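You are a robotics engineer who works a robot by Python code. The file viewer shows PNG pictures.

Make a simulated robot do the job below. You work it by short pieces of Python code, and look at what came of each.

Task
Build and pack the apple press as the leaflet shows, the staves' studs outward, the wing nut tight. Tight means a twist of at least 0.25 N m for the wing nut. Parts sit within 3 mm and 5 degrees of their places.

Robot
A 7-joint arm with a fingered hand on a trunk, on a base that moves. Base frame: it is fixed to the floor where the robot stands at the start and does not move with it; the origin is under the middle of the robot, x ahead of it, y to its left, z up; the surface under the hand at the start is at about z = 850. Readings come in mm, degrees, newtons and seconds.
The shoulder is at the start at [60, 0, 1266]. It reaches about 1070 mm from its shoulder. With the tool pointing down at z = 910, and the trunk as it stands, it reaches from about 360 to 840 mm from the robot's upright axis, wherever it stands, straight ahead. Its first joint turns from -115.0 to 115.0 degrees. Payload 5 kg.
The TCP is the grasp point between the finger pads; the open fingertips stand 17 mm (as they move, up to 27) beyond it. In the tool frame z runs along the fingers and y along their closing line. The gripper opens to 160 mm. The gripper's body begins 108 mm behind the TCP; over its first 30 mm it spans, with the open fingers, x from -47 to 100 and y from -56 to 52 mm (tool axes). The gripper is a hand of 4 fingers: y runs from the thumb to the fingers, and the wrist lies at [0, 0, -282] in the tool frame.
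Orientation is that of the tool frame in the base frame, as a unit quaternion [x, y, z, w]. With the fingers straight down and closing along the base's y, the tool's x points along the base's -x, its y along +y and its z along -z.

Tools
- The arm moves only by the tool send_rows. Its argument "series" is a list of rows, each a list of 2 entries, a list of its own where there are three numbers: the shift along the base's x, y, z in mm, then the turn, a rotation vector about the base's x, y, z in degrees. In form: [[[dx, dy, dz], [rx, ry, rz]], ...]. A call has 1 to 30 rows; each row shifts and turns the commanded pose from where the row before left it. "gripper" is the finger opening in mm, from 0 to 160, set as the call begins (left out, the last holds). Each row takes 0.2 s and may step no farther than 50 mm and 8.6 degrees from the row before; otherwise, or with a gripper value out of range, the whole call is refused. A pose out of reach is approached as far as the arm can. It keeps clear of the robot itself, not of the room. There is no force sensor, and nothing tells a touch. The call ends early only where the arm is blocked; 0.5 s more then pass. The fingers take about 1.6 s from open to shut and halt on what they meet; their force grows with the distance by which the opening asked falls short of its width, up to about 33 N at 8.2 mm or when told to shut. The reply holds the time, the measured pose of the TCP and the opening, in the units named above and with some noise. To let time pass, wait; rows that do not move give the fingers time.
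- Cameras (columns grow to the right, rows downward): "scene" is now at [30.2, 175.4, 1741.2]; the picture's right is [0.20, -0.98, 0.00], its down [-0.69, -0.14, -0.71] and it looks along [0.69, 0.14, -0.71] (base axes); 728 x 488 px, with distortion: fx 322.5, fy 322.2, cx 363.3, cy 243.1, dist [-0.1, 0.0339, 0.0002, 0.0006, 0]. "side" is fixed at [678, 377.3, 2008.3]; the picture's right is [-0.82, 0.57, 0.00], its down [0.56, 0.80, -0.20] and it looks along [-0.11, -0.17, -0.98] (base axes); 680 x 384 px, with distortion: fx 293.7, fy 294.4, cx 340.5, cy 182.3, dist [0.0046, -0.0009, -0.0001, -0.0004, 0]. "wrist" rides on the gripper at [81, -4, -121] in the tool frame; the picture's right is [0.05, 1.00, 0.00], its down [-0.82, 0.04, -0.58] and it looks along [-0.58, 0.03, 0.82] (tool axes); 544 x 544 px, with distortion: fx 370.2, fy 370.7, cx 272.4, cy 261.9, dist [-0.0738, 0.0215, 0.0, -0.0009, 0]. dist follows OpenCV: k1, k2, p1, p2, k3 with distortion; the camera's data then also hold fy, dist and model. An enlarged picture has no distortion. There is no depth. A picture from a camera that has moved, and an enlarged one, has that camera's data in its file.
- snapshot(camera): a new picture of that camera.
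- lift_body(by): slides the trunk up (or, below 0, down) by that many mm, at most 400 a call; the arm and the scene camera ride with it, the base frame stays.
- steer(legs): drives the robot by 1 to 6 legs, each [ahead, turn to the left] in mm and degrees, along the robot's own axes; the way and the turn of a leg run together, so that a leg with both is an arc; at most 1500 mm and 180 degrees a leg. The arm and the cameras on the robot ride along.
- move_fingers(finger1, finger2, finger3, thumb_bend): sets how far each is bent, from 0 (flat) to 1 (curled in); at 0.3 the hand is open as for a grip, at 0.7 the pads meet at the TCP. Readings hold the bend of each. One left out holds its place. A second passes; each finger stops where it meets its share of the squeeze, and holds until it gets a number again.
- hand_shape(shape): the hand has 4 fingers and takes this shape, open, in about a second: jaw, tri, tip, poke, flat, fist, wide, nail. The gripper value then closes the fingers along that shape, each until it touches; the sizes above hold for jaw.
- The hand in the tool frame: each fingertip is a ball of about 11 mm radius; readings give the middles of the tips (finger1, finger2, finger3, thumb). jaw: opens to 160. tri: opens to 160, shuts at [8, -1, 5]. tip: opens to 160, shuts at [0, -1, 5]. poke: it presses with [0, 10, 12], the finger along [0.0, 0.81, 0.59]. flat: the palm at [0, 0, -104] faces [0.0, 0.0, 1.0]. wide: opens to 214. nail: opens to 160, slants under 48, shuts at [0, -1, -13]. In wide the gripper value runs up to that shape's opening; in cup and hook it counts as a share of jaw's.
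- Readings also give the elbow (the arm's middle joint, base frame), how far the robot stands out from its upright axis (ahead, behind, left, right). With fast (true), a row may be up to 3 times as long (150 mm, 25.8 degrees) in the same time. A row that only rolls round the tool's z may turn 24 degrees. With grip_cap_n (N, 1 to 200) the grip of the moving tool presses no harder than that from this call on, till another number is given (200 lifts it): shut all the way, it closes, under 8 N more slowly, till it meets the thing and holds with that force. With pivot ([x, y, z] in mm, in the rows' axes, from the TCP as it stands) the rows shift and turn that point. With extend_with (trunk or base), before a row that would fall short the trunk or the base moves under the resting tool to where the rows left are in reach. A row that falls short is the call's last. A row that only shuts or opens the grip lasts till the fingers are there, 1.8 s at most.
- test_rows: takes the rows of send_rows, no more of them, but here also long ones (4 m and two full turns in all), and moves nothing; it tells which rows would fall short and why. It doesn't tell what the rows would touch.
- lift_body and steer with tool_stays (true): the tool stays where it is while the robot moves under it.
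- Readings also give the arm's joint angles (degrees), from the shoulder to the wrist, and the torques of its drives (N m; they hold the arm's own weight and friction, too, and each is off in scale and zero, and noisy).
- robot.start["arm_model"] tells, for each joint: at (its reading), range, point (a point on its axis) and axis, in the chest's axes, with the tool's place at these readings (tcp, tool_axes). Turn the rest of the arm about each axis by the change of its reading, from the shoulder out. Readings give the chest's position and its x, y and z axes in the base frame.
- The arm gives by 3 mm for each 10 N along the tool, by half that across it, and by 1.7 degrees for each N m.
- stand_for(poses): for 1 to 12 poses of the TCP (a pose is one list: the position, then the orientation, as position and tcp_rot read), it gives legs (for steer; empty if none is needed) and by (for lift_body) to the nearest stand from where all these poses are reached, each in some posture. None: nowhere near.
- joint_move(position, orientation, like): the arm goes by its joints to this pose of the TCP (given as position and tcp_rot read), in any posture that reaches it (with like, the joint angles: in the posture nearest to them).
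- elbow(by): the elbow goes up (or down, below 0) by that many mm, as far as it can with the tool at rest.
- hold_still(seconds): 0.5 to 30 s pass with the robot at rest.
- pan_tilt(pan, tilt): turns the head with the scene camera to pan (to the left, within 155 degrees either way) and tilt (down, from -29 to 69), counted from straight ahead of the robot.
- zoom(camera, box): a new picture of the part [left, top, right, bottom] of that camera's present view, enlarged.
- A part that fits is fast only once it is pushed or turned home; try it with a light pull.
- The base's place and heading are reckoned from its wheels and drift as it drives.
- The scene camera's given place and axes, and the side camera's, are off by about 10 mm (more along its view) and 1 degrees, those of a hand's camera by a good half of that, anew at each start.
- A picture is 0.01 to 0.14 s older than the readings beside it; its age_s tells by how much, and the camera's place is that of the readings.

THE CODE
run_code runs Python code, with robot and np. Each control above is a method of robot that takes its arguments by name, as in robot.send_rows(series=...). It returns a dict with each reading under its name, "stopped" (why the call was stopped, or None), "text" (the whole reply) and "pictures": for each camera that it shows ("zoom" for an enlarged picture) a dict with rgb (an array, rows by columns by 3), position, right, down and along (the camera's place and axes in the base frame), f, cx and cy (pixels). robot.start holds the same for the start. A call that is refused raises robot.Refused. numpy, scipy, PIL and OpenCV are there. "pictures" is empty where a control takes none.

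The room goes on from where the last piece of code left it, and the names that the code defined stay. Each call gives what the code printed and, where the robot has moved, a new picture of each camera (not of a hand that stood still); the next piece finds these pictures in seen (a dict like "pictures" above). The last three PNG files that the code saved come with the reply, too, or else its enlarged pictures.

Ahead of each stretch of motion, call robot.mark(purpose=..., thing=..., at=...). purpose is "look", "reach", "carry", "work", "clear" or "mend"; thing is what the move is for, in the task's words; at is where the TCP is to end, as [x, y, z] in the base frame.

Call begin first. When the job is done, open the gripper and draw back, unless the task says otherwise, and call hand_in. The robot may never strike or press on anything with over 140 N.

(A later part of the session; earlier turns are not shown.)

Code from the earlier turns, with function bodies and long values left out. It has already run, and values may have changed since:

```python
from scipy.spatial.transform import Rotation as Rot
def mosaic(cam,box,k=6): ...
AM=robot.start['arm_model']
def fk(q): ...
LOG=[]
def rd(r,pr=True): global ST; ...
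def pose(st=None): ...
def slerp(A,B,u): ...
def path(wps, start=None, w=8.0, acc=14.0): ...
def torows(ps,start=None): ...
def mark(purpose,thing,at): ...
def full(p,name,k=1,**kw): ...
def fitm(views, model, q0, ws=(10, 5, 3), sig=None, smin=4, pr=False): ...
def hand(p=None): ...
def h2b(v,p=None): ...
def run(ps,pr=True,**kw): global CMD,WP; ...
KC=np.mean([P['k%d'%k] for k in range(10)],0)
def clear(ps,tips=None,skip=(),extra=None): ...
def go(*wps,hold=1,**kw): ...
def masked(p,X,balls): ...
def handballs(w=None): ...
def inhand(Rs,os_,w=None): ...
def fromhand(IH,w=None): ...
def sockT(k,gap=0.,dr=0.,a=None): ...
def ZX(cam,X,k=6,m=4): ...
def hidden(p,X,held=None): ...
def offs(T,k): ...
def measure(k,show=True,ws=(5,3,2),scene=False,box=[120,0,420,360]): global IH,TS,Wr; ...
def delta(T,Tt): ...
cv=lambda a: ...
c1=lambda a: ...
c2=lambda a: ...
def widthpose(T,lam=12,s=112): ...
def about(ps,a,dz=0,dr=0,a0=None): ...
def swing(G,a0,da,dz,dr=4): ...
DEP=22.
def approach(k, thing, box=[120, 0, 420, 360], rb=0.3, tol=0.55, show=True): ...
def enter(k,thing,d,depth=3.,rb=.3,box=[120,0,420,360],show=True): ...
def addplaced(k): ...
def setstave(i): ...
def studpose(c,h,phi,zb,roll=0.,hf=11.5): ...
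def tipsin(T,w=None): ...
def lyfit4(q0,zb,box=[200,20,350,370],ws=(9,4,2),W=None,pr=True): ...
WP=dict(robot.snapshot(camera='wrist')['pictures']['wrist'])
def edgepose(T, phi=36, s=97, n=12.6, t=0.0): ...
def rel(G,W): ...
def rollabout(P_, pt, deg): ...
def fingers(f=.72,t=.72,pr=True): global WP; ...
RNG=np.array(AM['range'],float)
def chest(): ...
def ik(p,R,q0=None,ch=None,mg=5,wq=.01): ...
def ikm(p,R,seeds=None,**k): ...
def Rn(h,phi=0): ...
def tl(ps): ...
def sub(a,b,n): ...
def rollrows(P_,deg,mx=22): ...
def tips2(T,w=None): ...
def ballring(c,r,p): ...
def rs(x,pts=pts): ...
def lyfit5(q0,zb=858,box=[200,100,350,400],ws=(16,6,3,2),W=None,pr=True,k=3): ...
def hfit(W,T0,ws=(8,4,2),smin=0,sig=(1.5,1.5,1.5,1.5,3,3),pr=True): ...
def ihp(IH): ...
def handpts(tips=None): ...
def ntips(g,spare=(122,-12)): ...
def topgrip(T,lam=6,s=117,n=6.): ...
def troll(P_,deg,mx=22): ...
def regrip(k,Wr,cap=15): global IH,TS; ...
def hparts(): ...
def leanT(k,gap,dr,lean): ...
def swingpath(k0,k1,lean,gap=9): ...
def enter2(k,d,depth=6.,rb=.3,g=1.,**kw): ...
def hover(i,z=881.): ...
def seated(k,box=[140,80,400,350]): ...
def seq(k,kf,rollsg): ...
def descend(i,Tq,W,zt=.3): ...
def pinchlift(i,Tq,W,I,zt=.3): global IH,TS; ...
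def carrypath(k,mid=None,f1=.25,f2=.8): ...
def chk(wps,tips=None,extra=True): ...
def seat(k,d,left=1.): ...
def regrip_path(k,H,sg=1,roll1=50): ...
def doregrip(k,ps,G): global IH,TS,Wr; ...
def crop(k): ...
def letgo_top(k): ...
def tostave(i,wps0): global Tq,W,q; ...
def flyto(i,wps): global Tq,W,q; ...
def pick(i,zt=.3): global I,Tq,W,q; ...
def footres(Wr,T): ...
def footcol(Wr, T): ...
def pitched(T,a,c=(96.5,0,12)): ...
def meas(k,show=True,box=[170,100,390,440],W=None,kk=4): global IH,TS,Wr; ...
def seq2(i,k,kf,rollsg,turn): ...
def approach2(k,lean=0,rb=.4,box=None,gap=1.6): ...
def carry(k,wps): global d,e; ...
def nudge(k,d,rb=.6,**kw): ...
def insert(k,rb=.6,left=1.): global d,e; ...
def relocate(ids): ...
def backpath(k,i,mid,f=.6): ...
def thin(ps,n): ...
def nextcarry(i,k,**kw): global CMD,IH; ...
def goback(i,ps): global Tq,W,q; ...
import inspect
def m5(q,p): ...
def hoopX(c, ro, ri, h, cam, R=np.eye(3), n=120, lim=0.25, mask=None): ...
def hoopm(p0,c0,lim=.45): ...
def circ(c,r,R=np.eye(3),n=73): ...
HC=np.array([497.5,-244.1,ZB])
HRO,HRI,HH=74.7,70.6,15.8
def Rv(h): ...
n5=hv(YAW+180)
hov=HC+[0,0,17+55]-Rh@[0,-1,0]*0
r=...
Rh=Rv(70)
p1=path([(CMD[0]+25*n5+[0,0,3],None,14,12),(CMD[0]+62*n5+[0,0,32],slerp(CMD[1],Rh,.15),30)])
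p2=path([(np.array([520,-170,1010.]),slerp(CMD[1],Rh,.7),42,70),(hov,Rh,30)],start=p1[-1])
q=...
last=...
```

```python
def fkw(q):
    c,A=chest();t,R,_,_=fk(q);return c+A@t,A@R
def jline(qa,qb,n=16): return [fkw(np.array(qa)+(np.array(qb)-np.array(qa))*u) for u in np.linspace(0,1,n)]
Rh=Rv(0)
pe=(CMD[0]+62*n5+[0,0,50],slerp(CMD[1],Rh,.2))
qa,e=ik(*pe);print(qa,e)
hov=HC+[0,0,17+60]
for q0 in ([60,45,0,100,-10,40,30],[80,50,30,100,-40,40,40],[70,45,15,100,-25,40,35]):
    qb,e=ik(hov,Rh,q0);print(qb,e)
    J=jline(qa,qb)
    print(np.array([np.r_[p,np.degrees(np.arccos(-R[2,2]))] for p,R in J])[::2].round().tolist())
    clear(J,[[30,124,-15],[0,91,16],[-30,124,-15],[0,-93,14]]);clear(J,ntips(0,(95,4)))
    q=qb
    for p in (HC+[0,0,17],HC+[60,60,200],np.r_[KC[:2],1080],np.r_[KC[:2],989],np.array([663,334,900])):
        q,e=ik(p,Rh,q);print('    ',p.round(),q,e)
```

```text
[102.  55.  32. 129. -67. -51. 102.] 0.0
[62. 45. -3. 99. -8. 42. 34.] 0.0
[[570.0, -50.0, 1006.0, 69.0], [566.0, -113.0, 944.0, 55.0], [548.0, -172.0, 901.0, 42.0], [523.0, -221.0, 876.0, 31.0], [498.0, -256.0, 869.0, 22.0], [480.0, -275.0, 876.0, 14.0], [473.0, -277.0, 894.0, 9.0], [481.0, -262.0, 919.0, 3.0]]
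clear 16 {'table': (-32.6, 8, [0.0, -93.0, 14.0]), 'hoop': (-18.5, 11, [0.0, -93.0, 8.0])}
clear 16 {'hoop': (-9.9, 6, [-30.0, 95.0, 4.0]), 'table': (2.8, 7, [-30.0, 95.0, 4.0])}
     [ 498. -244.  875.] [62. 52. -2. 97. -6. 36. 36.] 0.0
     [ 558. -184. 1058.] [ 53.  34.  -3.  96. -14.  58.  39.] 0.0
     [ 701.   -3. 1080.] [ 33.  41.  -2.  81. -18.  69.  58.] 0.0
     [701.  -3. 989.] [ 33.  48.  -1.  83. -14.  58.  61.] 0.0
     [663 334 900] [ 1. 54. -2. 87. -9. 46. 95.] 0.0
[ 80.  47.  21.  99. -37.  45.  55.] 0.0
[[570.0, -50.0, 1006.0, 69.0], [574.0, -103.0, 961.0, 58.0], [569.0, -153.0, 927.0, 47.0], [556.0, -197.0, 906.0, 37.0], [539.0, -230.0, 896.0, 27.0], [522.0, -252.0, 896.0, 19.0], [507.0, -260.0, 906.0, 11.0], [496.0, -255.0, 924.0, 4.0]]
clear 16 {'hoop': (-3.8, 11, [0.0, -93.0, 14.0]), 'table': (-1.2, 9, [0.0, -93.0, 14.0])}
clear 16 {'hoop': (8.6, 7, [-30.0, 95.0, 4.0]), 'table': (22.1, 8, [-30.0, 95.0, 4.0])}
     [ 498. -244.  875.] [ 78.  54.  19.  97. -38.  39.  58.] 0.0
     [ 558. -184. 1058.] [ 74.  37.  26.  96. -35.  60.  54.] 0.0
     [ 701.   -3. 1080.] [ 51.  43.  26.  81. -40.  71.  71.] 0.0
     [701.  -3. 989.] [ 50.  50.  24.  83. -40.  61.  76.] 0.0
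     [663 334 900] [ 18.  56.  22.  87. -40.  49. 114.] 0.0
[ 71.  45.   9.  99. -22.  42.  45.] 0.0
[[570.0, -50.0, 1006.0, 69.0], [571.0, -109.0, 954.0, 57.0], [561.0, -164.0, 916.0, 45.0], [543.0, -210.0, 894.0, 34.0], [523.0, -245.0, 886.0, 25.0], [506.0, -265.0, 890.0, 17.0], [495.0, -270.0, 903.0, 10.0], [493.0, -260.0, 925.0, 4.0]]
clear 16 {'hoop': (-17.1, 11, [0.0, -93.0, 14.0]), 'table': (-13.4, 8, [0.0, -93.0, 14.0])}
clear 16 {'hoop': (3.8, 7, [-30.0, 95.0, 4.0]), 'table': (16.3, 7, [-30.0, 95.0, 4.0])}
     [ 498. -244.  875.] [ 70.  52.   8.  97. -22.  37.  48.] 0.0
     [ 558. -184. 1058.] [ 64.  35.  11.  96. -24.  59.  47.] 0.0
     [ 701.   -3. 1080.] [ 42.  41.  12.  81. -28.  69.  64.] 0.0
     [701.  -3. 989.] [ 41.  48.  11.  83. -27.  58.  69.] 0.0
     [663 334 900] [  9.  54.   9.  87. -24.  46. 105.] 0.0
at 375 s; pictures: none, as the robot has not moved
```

```python
pe=(CMD[0]+58*n5+[0,0,66],slerp(CMD[1],Rh,.22))
p1=path([(CMD[0]+28*n5+[0,0,3],None,14,14),(pe[0],pe[1],30)])
qa,e=ik(*pe);hov=HC+[0,0,17+105]
qb,e2=ik(hov,Rh,[80,43,21,99,-37,50,55]);print(qa,e,qb,e2)
J=jline(qa,qb);print(np.array([p for p,R in J])[::2].round().tolist())
clear(p1[1:],ntips(0,(95,4)));clear(J,ntips(0,(95,4)))
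def quat(R): return [float(x) for x in Rot.from_matrix(R).as_quat()]
def snapw():
    global WP
    WP=dict(robot.snapshot(camera='wrist')['pictures']['wrist']);WP['cam']='wrist';return WP
if min(p[2] for p,R in J)>925 and e<1 and e2<1:
    mark('clear','stave',pe[0]);run(p1,grip_cap_n=15)
    mark('reach','hoop',hov)
    r=robot.joint_move(position=[float(x) for x in hov],orientation=quat(Rh),like=[float(x) for x in qb]);rd(r);CMD=(hov.copy(),Rh.copy())
    r=robot.hand_shape(shape='jaw');rd(r)
```

```text
[101.  52.  33. 130. -66. -49. 104.] 0.0 [ 81.  43.  23.  99. -36.  50.  52.] 0.0
[[575.0, -45.0, 1017.0], [580.0, -102.0, 976.0], [574.0, -156.0, 946.0], [561.0, -201.0, 930.0], [544.0, -235.0, 924.0], [526.0, -255.0, 929.0], [511.0, -261.0, 943.0], [501.0, -252.0, 964.0]]
clear 5 {}
clear 16 {}
at 375 s; pictures: none, as the robot has not moved
```

```python
hov=HC+[0,0,17+120]
qb,e2=ik(hov,Rh,[82,42,24,99,-38,52,55]);J=jline(qa,qb);print(qb,e2,min(p[2] for p,R in J))
mark('clear','stave',pe[0]);r=run(p1,grip_cap_n=15)
if not r['stopped']:
    mark('reach','hoop',hov)
    r=robot.joint_move(position=[float(x) for x in hov],orientation=quat(Rh),like=[float(x) for x in qb]);rd(r);CMD=(hov.copy(),Rh.copy())
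    r=robot.hand_shape(shape='jaw');rd(r)
```

```text
[ 83.  42.  26.  99. -38.  52.  52.] 0.0 933.2217441983744
t 377.0 stop None pos [577.2, -46.5, 1019.3] rot [0.822, 0.127, 0.542, -0.12] gap 0.0 nail 
 tips [[29.6, 95.1, 4.9], [-0.5, 7.1, -12.4], [-29.8, 94.5, 3.8], [0.3, -11.3, -15.1]] bend [0.26, 0.76, 0.27, 0.87] 
 q [95.3, 49.1, 27.5, 130.0, -62.4, -54.3, 107.4] tau [-1.06, -20.83, 5.34, -3.78, 0.21, -1.71, -0.08] trunk [23.0, 113.8, 1265.9]
 rows 6 hand [ 579.15  -47.74 1019.24] err [ 4.12 -0.19  0.36] [ 0.19  0.08 -0.19]
t 380.9 stop None pos [498.6, -244.2, 994.5] rot [1.0, 0.0, -0.001, 0.0] gap 0.0 nail 
 tips [[29.6, 95.1, 4.9], [-0.5, 7.1, -12.4], [-29.8, 94.5, 3.8], [0.3, -11.3, -15.1]] bend [0.26, 0.76, 0.27, 0.87] 
 q [81.0, 41.0, 22.9, 99.3, -35.3, 51.3, 50.5] tau [-1.22, -26.32, 3.29, -10.55, 0.02, -0.21, 0.01] trunk [22.9, 113.9, 1265.9]
t 381.8 stop None pos [498.6, -244.5, 994.2] rot [1.0, 0.0, -0.001, 0.0] gap 159.4 jaw 
 tips [[30.3, 91.1, 7.2], [-0.2, 86.8, 8.2], [-29.9, 90.4, 5.8], [0.2, -85.9, 7.5]] bend [0.3, 0.31, 0.3, 0.31] 
 q [81.0, 41.0, 22.9, 99.4, -35.3, 51.3, 50.5] tau [-0.93, -26.57, 3.3, -10.17, 0.14, -0.18, 0.01] trunk [22.9, 113.6, 1265.9]
at 382 s; pictures: scene, wrist, side
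```

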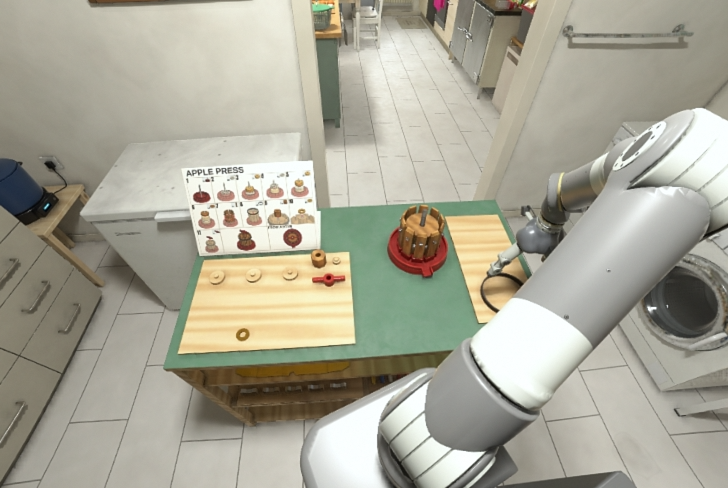

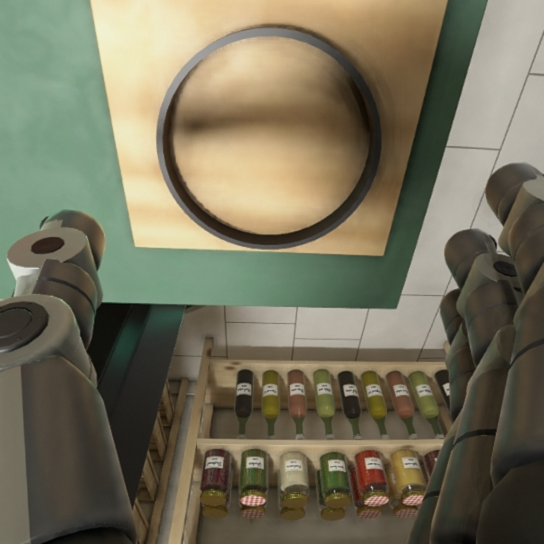

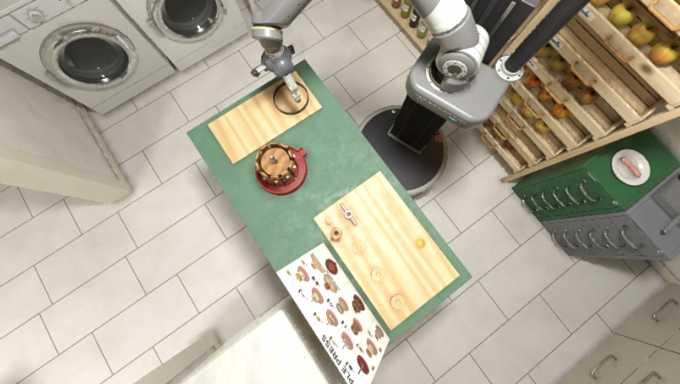

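```python
W=mosaic('wrist',[130,10,410,270],3)
def hoopm2(c0,lim=.35,R0=np.eye(3)):
    out={}
    def m(q,p):   # q: x,y,z, tiltx,tilty
        if id(p) not in out:
            u,t,f=hoopX(c0,HRO,HRI,HH,p['position'],R0);ok=masked(p,c0+(u*72.6+[0,0,8])@R0.T,handballs(p)) if p['cam']=='wrist' else np.ones(len(u),bool);out[id(p)]=(u,t,f,ok)
        u,t,f,ok=out[id(p)];N=(f>lim)&ok;F=(f<-lim)&ok;h=np.array([0,0,HH]);R=Rot.from_rotvec(np.radians([q[3],q[4],0])).as_matrix()@R0
        X=np.r_[u[N]*HRO,u[N]*HRI+h,u[F]*HRO+h,u[F]*HRI];return q[:3]+X@R.T,np.r_[t[N],t[N],t[F],t[F]]@R.T
    return m
def hooplines(q,R0=np.eye(3)):
    R=Rot.from_rotvec(np.radians([q[3],q[4],0])).as_matrix()@R0;c=q[:3];h=R@[0,0,HH]
    return [circ(c,HRO,R),circ(c,HRI,R),circ(c+h,HRO,R),circ(c+h,HRI,R)]
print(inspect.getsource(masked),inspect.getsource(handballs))
q=fitm([W],hoopm2(HC),np.r_[HC,0,0],(14,8,4,2),pr=True)
full(W,'a.png',1.5,lines=hooplines(q)); print(hand(W))
box=[np.r_[KC[:2]+[sx*90,sy*90],z] for sx in(-1,1) for sy in(-1,1) for z in (890,1045)]
S=ZX('scene',box);D=ZX('side',box)
def tops(k,T=None):
    R,o=T or sockT(k,-DEP);return np.array([[135,-12,0],[135,12,0],[135,12,5.4],[135,-12,5.4],[135,-12,0]])@R.T+o
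full(S,'b.png',2,lines=[tops(k) for k in range(10)]);full(D,'c.png',2.5,lines=[tops(k) for k in range(10)])
```

```text
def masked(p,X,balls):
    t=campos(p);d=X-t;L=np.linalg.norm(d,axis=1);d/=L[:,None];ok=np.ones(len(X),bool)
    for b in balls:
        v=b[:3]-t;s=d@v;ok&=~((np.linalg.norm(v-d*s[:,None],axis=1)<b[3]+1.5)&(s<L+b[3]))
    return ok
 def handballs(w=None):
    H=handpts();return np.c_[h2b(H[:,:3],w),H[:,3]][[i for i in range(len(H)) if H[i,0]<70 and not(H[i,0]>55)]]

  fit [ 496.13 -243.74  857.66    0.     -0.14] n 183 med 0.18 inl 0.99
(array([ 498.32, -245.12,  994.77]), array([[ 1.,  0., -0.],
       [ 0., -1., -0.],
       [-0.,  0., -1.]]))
at 382 s; pictures: a.png, b.png, c.png
```

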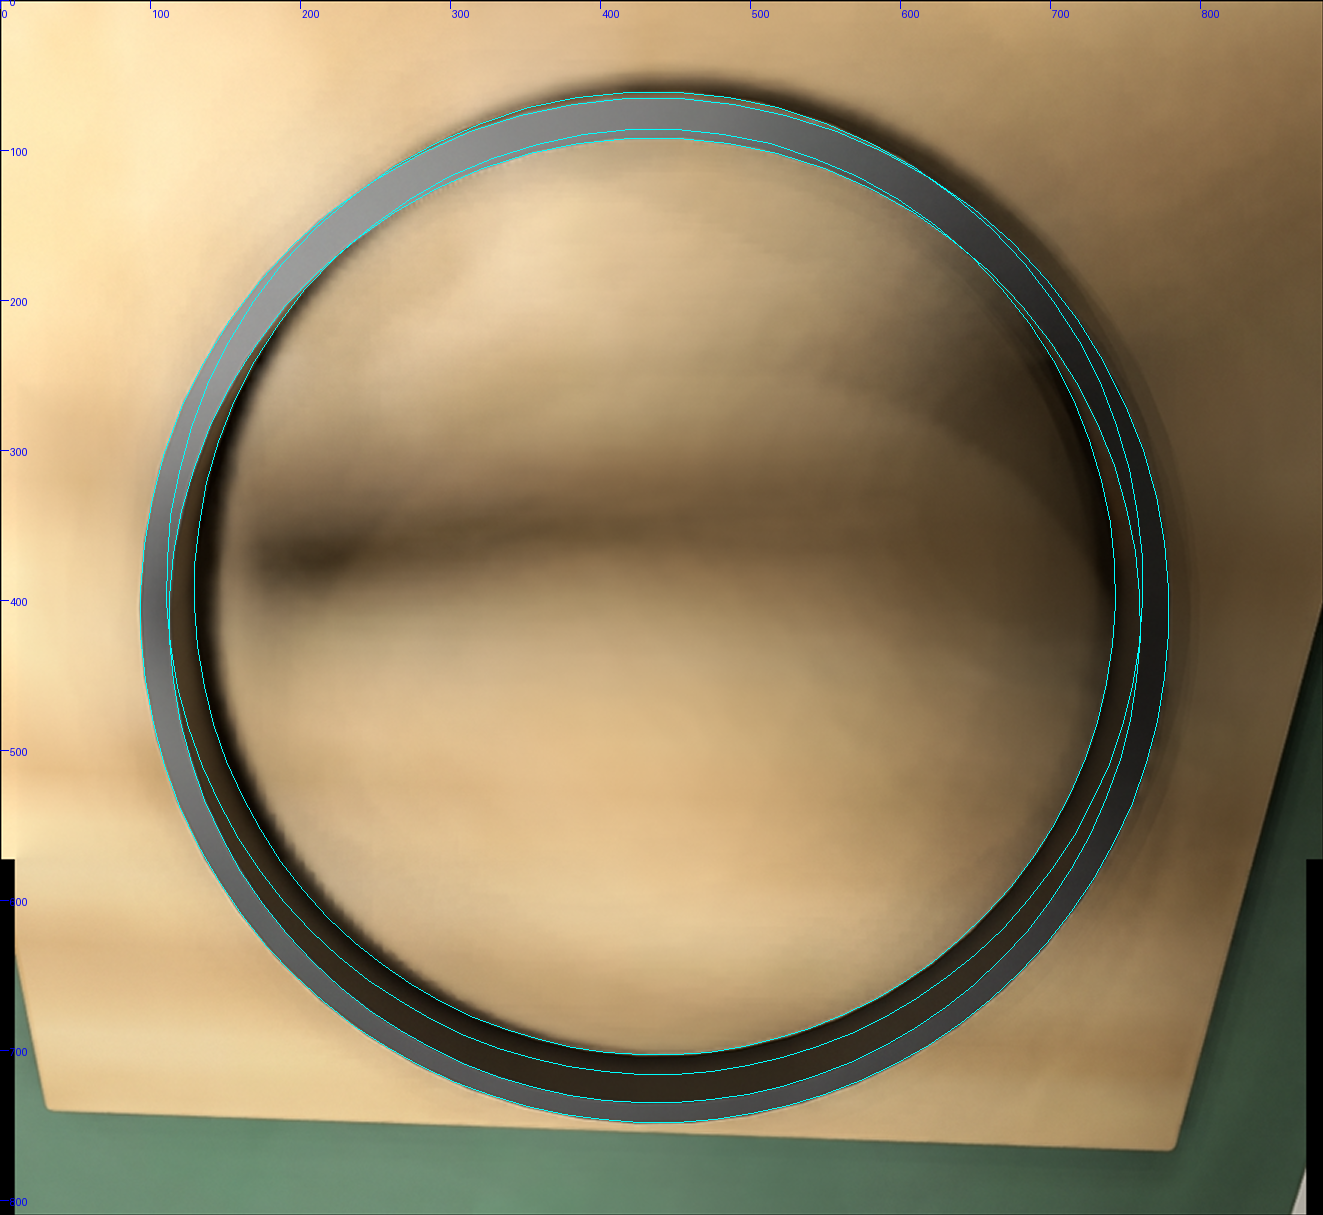

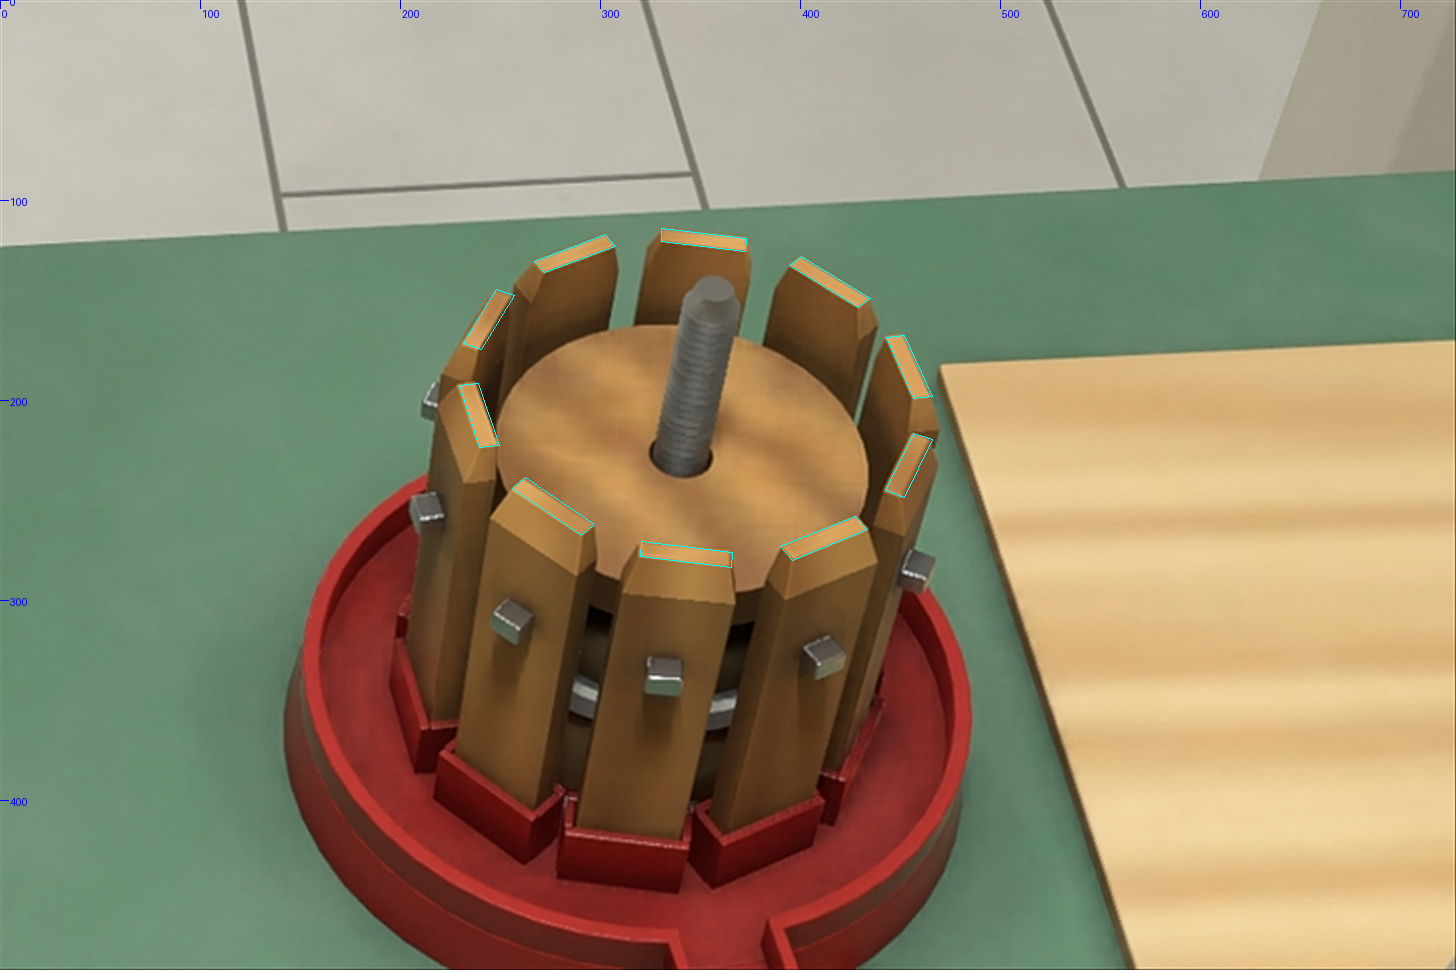

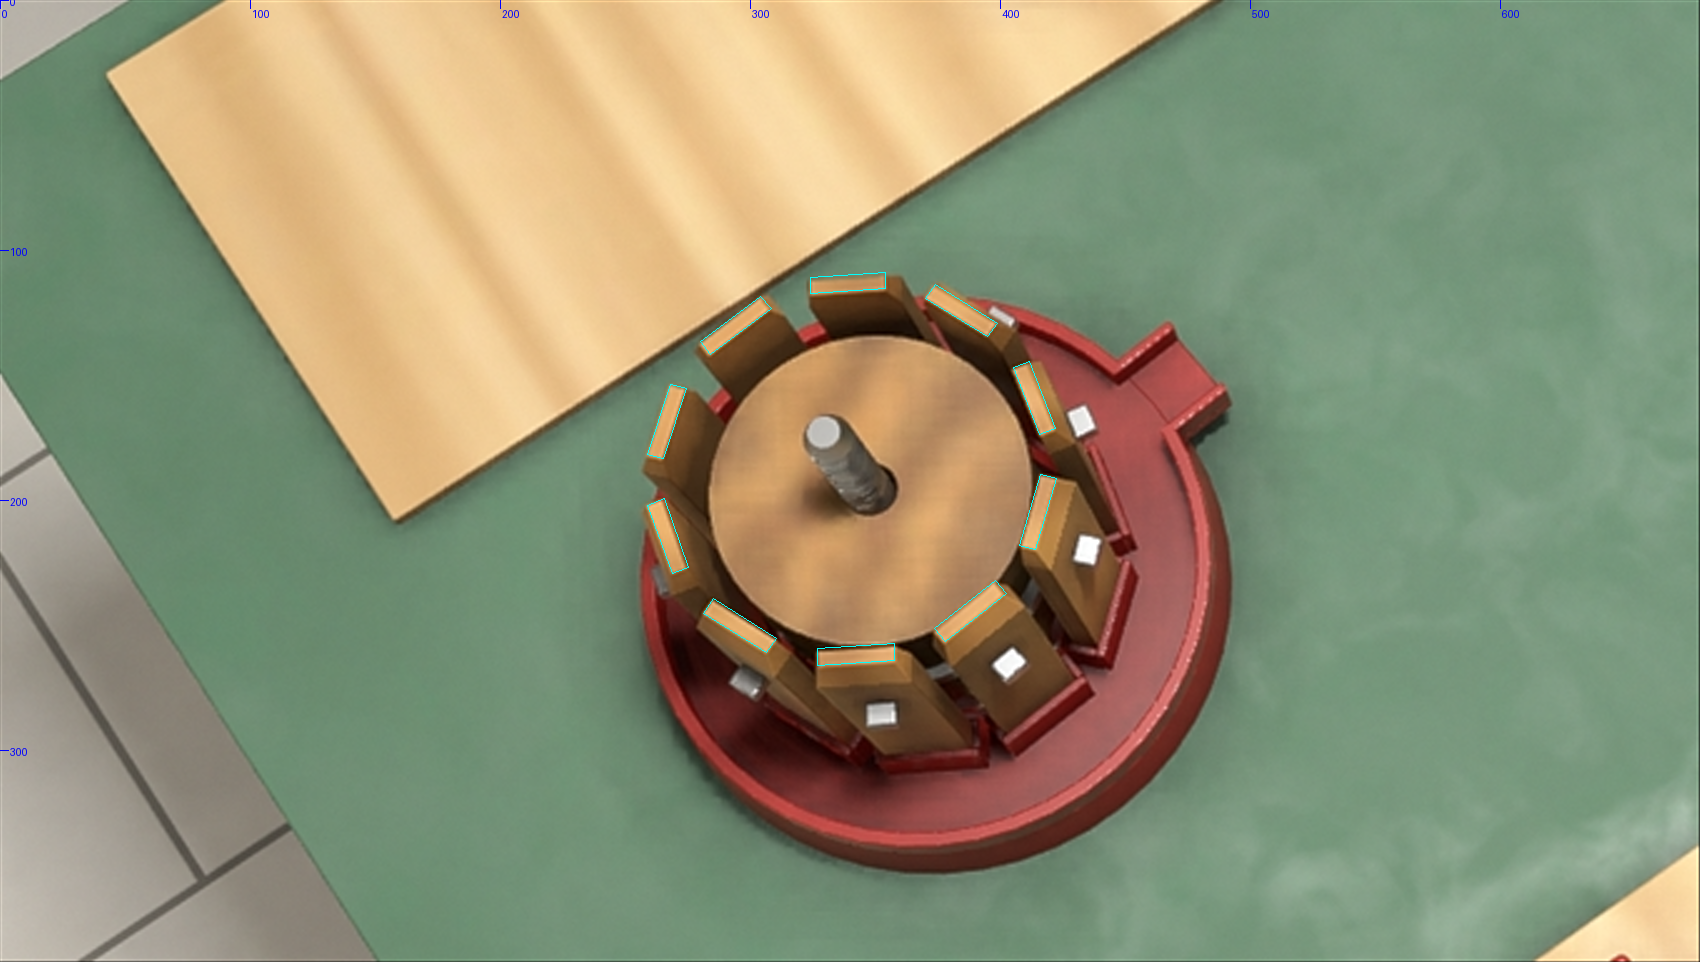

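```python
HC=q[:3].copy();err=hand(W)[0]-CMD[0]
tg=HC+[0,-.5,22.5]-err*[1,1,0]
mark('reach','hoop',tg)
go((tg+[0,0,35],None,32,15),(tg,None,10),hold=1)
W=mosaic('wrist',[20,60,544,420],2)
q=fitm([W],hoopm2(HC),np.r_[HC,0,0],(10,6,3,2),pr=True)
full(W,'a.png',1.6,lines=hooplines(q)); p,R=hand(W);print((q[:3]-p)@R, h2b(ST['fingertips'],W)-q[:3])
```

```text
t 383.7 stop None pos [498.1, -242.8, 879.6] rot [1.0, 0.0, -0.001, 0.0] gap 159.4 jaw 
 tips [[30.3, 91.1, 7.2], [0.6, 90.9, 6.1], [-29.9, 90.4, 5.8], [0.8, -93.6, 3.8]] bend [0.3, 0.3, 0.3, 0.29] 
 q [77.5, 53.1, 18.3, 97.7, -37.2, 39.1, 58.1] tau [-1.02, -28.55, 3.29, -8.36, 0.22, -0.22, 0.09] trunk [22.8, 113.6, 1265.7]
 rows 8 hand [ 496.7  -241.97  879.61] err [ 1.38  1.24 -0.55] [-0.16 -0.   -0.04]
  fit [ 494.91 -242.52  858.85   -0.02   -0.28] n 165 med 0.29 inl 0.99
[-1.78  0.49 20.76] [[ 32.02 -90.59  13.81]
 [  2.32 -90.37  14.91]
 [-28.18 -89.85  15.21]
 [  2.64  94.14  16.71]]
at 384 s; pictures: scene, wrist, side, a.png
```

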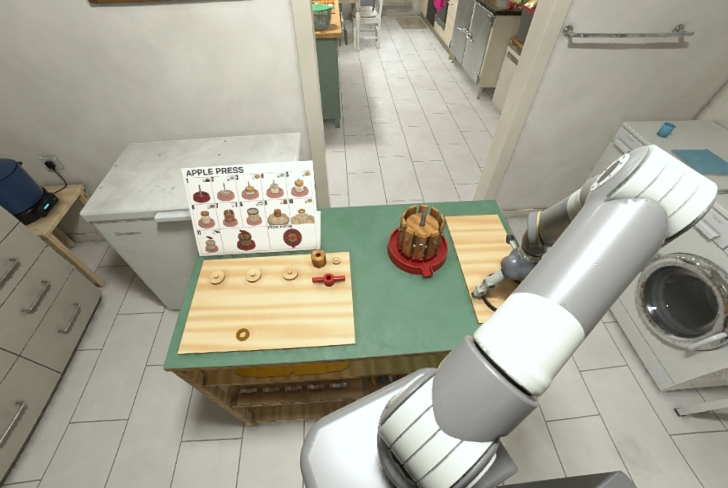

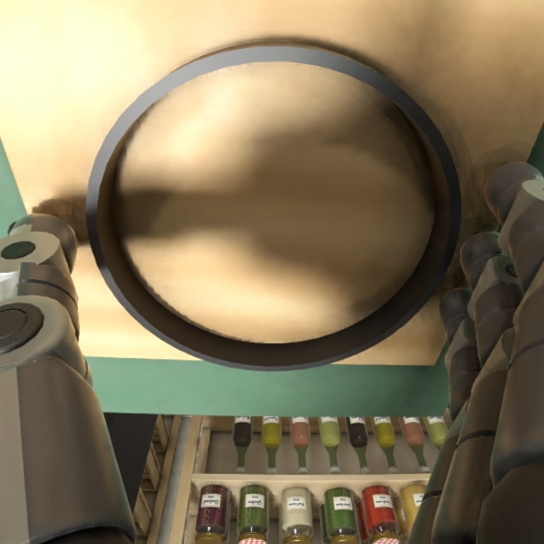

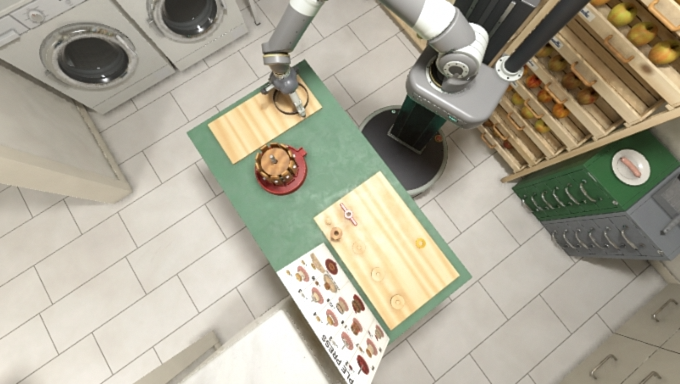

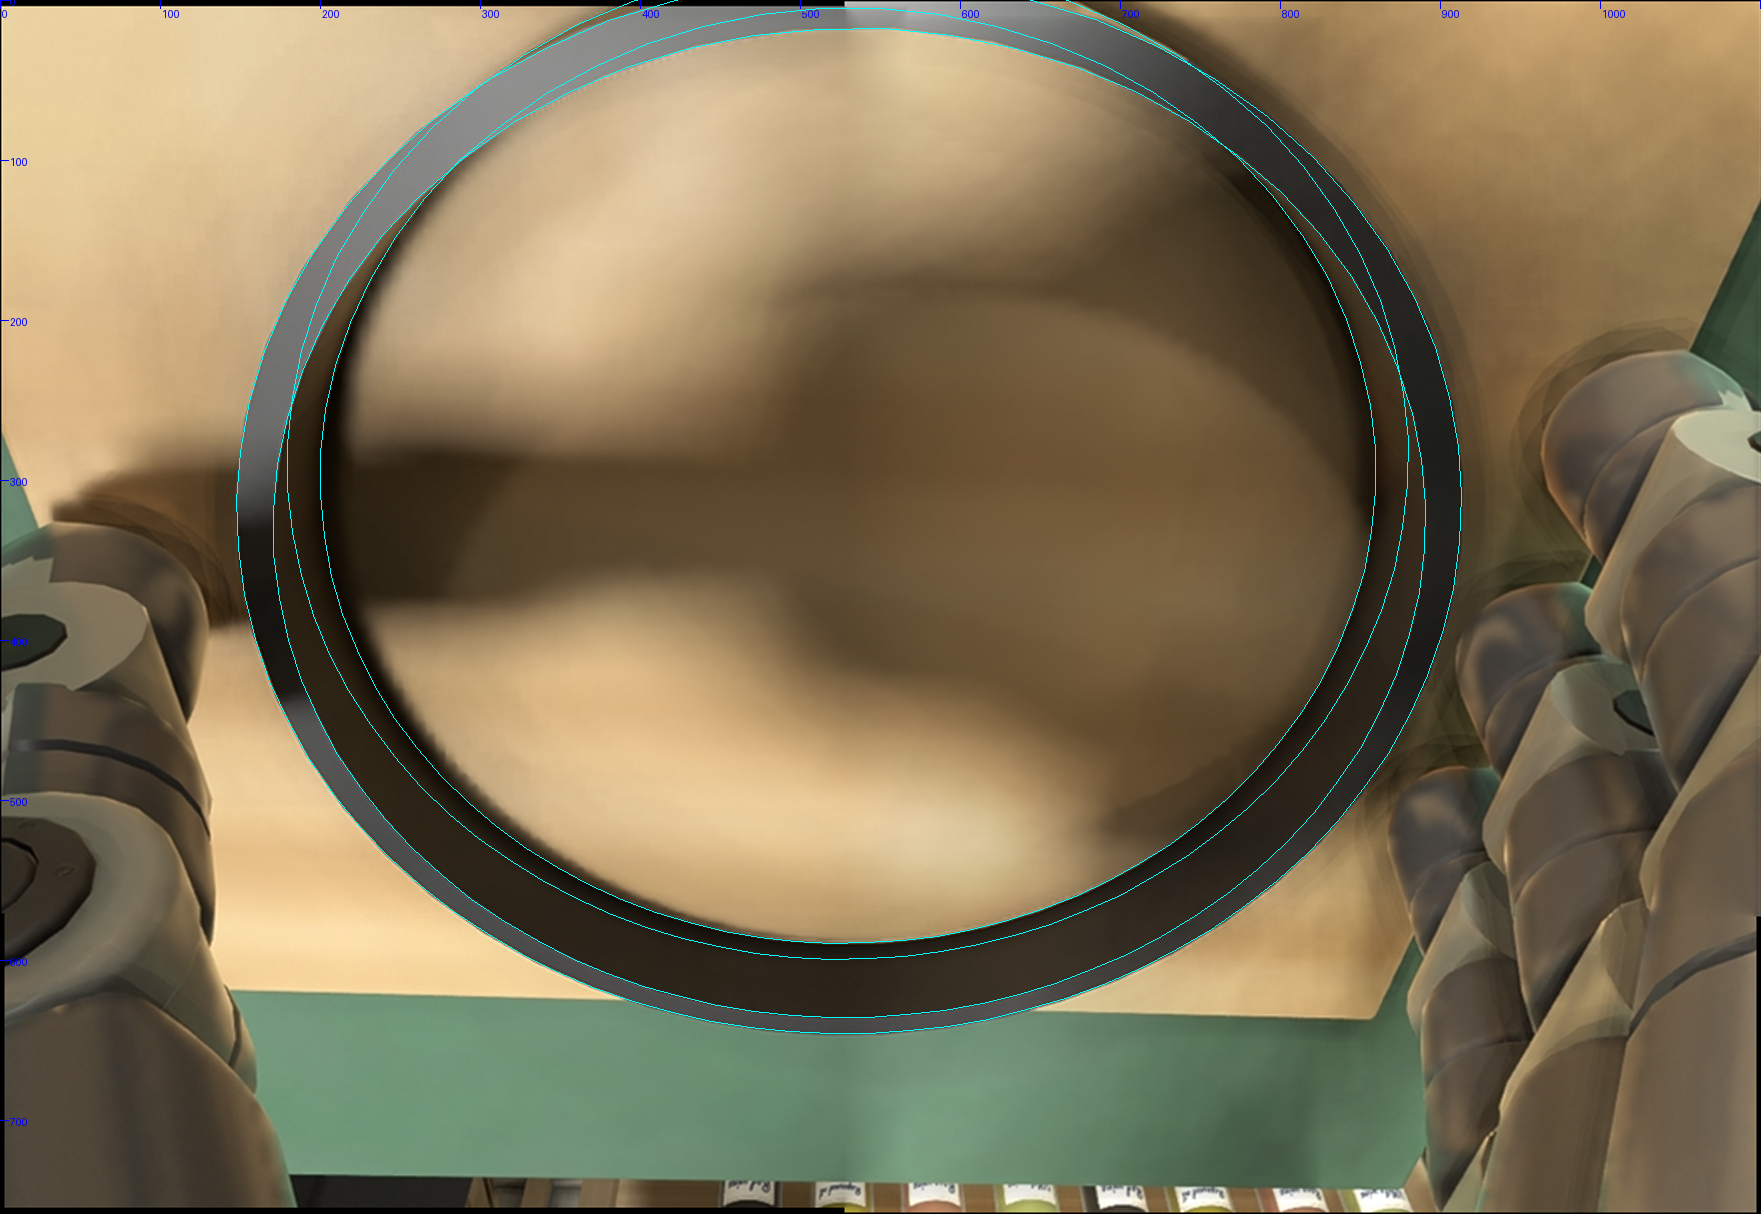

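```python
tg=CMD[0]+[-2,-1.3,0]
mark('reach','hoop',tg)
run([(tg,CMD[1])]*6,gripper=120.,grip_cap_n=15)
W=mosaic('wrist',[20,30,544,420],2)
q=fitm([W],hoopm2(HC),q,(10,6,3,2),pr=True)
full(W,'a.png',1.3,lines=hooplines(q)); p,R=hand(W);print((q[:3]-p)@R, h2b(ST['fingertips'],W)-q[:3], np.linalg.norm((h2b(ST['fingertips'],W)-q[:3])[:,:2],axis=1))
```

```text
t 385.1 stop None pos [495.7, -244.1, 878.6] rot [1.0, 0.0, 0.0, 0.0] gap 140.7 jaw 
 tips [[30.1, 77.1, 8.1], [-0.1, 82.1, 6.3], [-29.7, 76.6, 7.3], [-0.1, -84.8, 5.4]] bend [0.37, 0.34, 0.37, 0.34] 
 q [77.8, 53.1, 18.3, 97.7, -37.1, 39.1, 57.7] tau [-1.44, -27.67, 2.91, -7.97, 0.14, -0.16, 0.09] trunk [22.9, 113.5, 1265.7]
 rows 6 hand [ 494.67 -245.03  877.84] err [ 1.36 -0.52 -2.32] [-0.13  0.01  0.04]
  fit [ 495.11 -244.31  856.9    -0.03   -0.22] n 158 med 0.29 inl 0.97
[ 0.45 -0.77 20.94] [[ 29.72 -77.82  13.01]
 [ -0.48 -82.84  14.83]
 [-30.08 -77.36  13.83]
 [ -0.6   84.06  15.35]] [83.3  82.84 83.01 84.07]
at 385 s; pictures: scene, wrist, side, a.png
```

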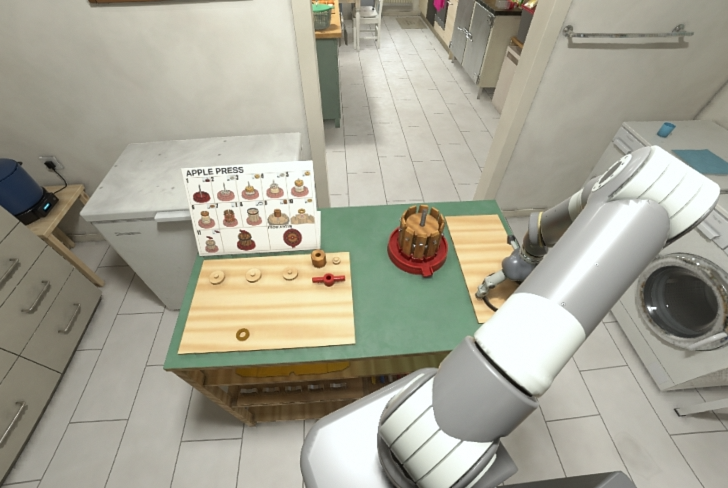

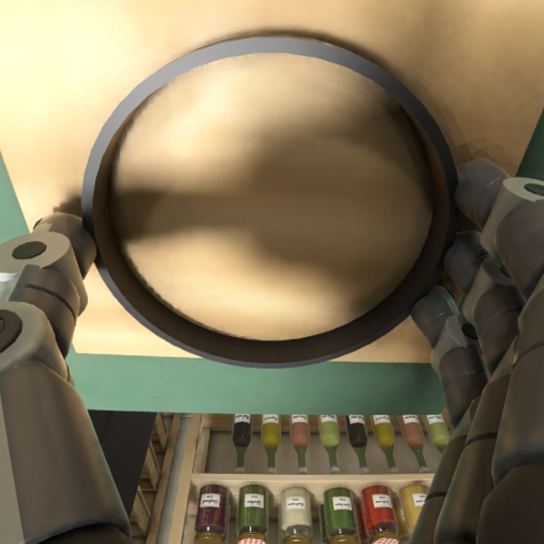

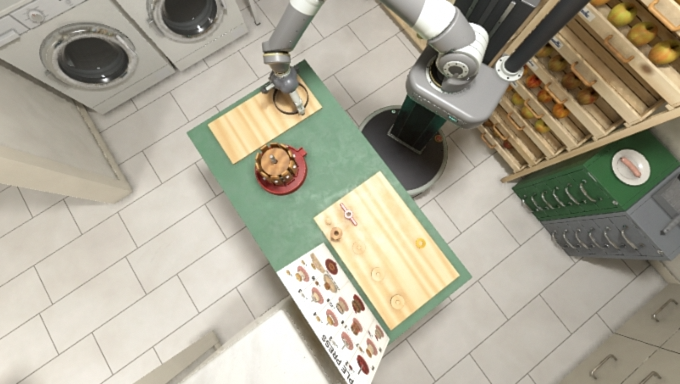

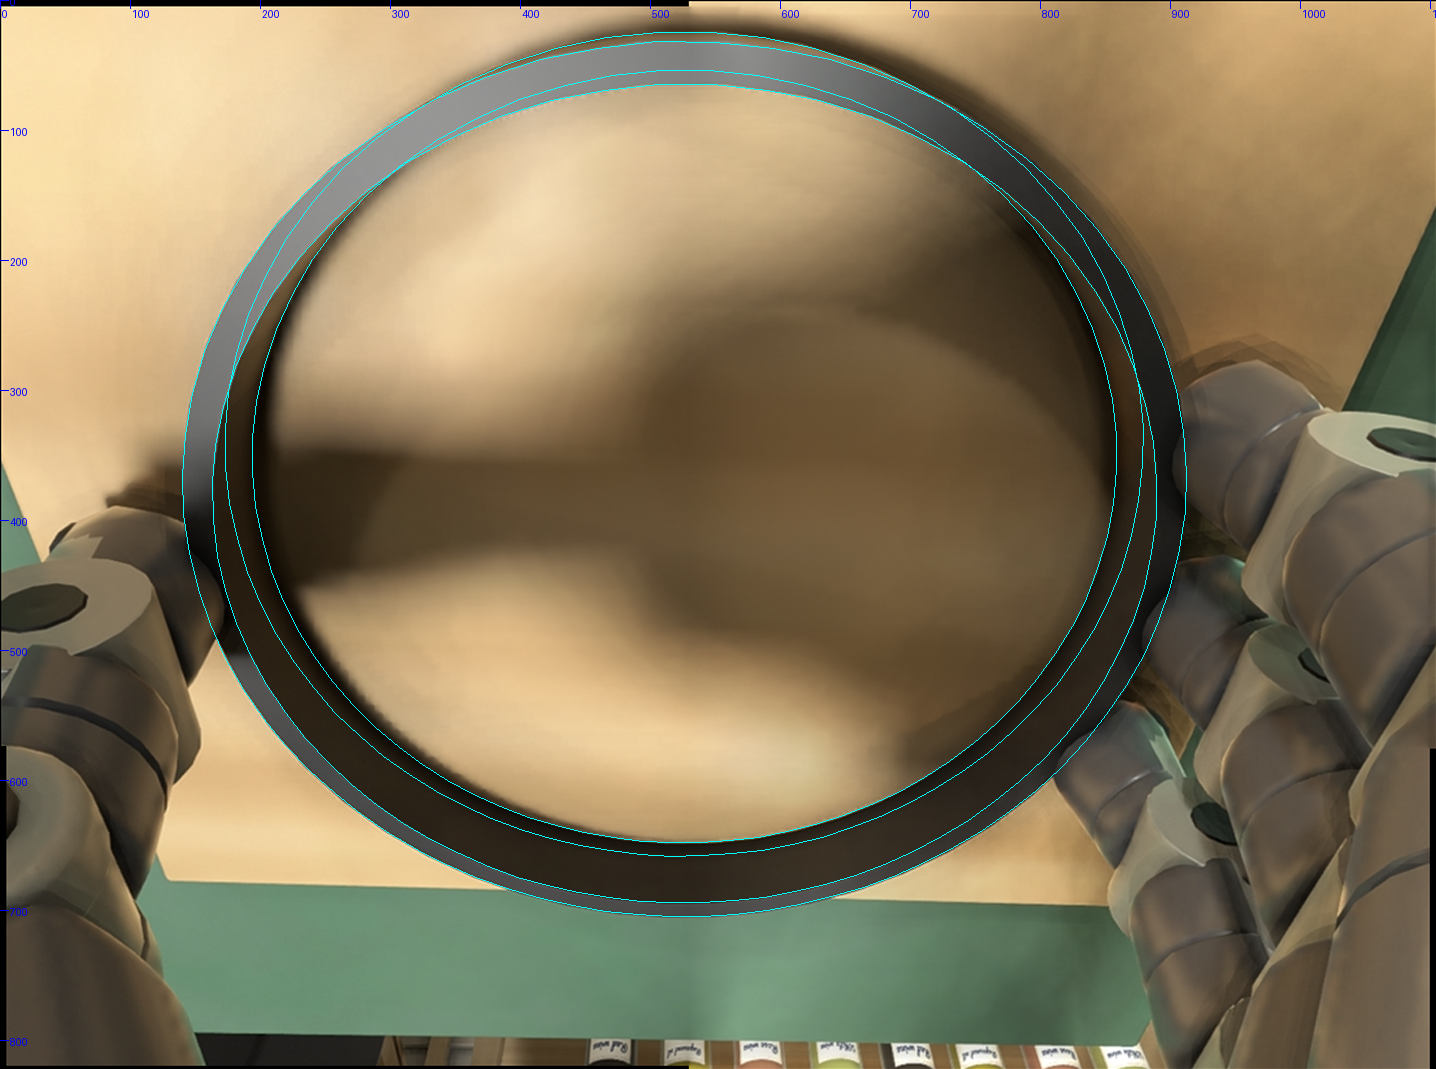

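```python
IHH=inhand(Rot.from_rotvec(np.radians([q[3],q[4],0])).as_matrix(),q[:3],W)
tg=CMD[0]+[0,0,25]
mark('carry','hoop',tg)
go((tg,None,9),hold=0)
def hoopmeas(show=True,ws=(10,6,3,2)):
    global W,IHH
    W=mosaic('wrist',[20,20,544,420],2);R0,c0=fromhand(IHH,W)
    q=fitm([W],hoopm2(c0,R0=R0),np.r_[c0,0,0],ws,pr=True)
    if show: full(W,'a.png',1.3,lines=hooplines(q,R0))
    R=Rot.from_rotvec(np.radians([q[3],q[4],0])).as_matrix()@R0;IHH=inhand(R,q[:3],W)
    print(' hoop',q[:3],'axis',np.degrees(R[:2,2]),'in hand',IHH[1],np.degrees(IHH[0][:2,2]));return R,q[:3]
TH=hoopmeas()
```

```text
t 386.1 stop None pos [495.7, -244.2, 905.5] rot [1.0, 0.001, 0.0, 0.001] gap 140.6 jaw 
 tips [[30.1, 77.1, 8.1], [-0.1, 82.1, 6.3], [-29.7, 76.6, 7.3], [-0.1, -84.8, 5.4]] bend [0.37, 0.34, 0.37, 0.34] 
 q [78.4, 49.9, 19.0, 98.8, -36.3, 41.3, 56.0] tau [-0.53, -29.06, 3.61, -9.12, 0.26, -0.07, -0.04] trunk [23.0, 113.7, 1265.6]
 rows 3 hand [ 494.4  -244.02  905.6 ] err [1.08 0.49 0.44] [-0.2   0.06  0.07]
  fit [ 494.81 -243.26  884.54   -0.05    0.08] n 174 med 0.27 inl 0.99
 hoop [ 494.81 -243.26  884.54] axis [-0.1   0.14] in hand [ 0.44 -0.84 21.07] [-0.16  0.06]
at 386 s; pictures: scene, wrist, side, a.png
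```

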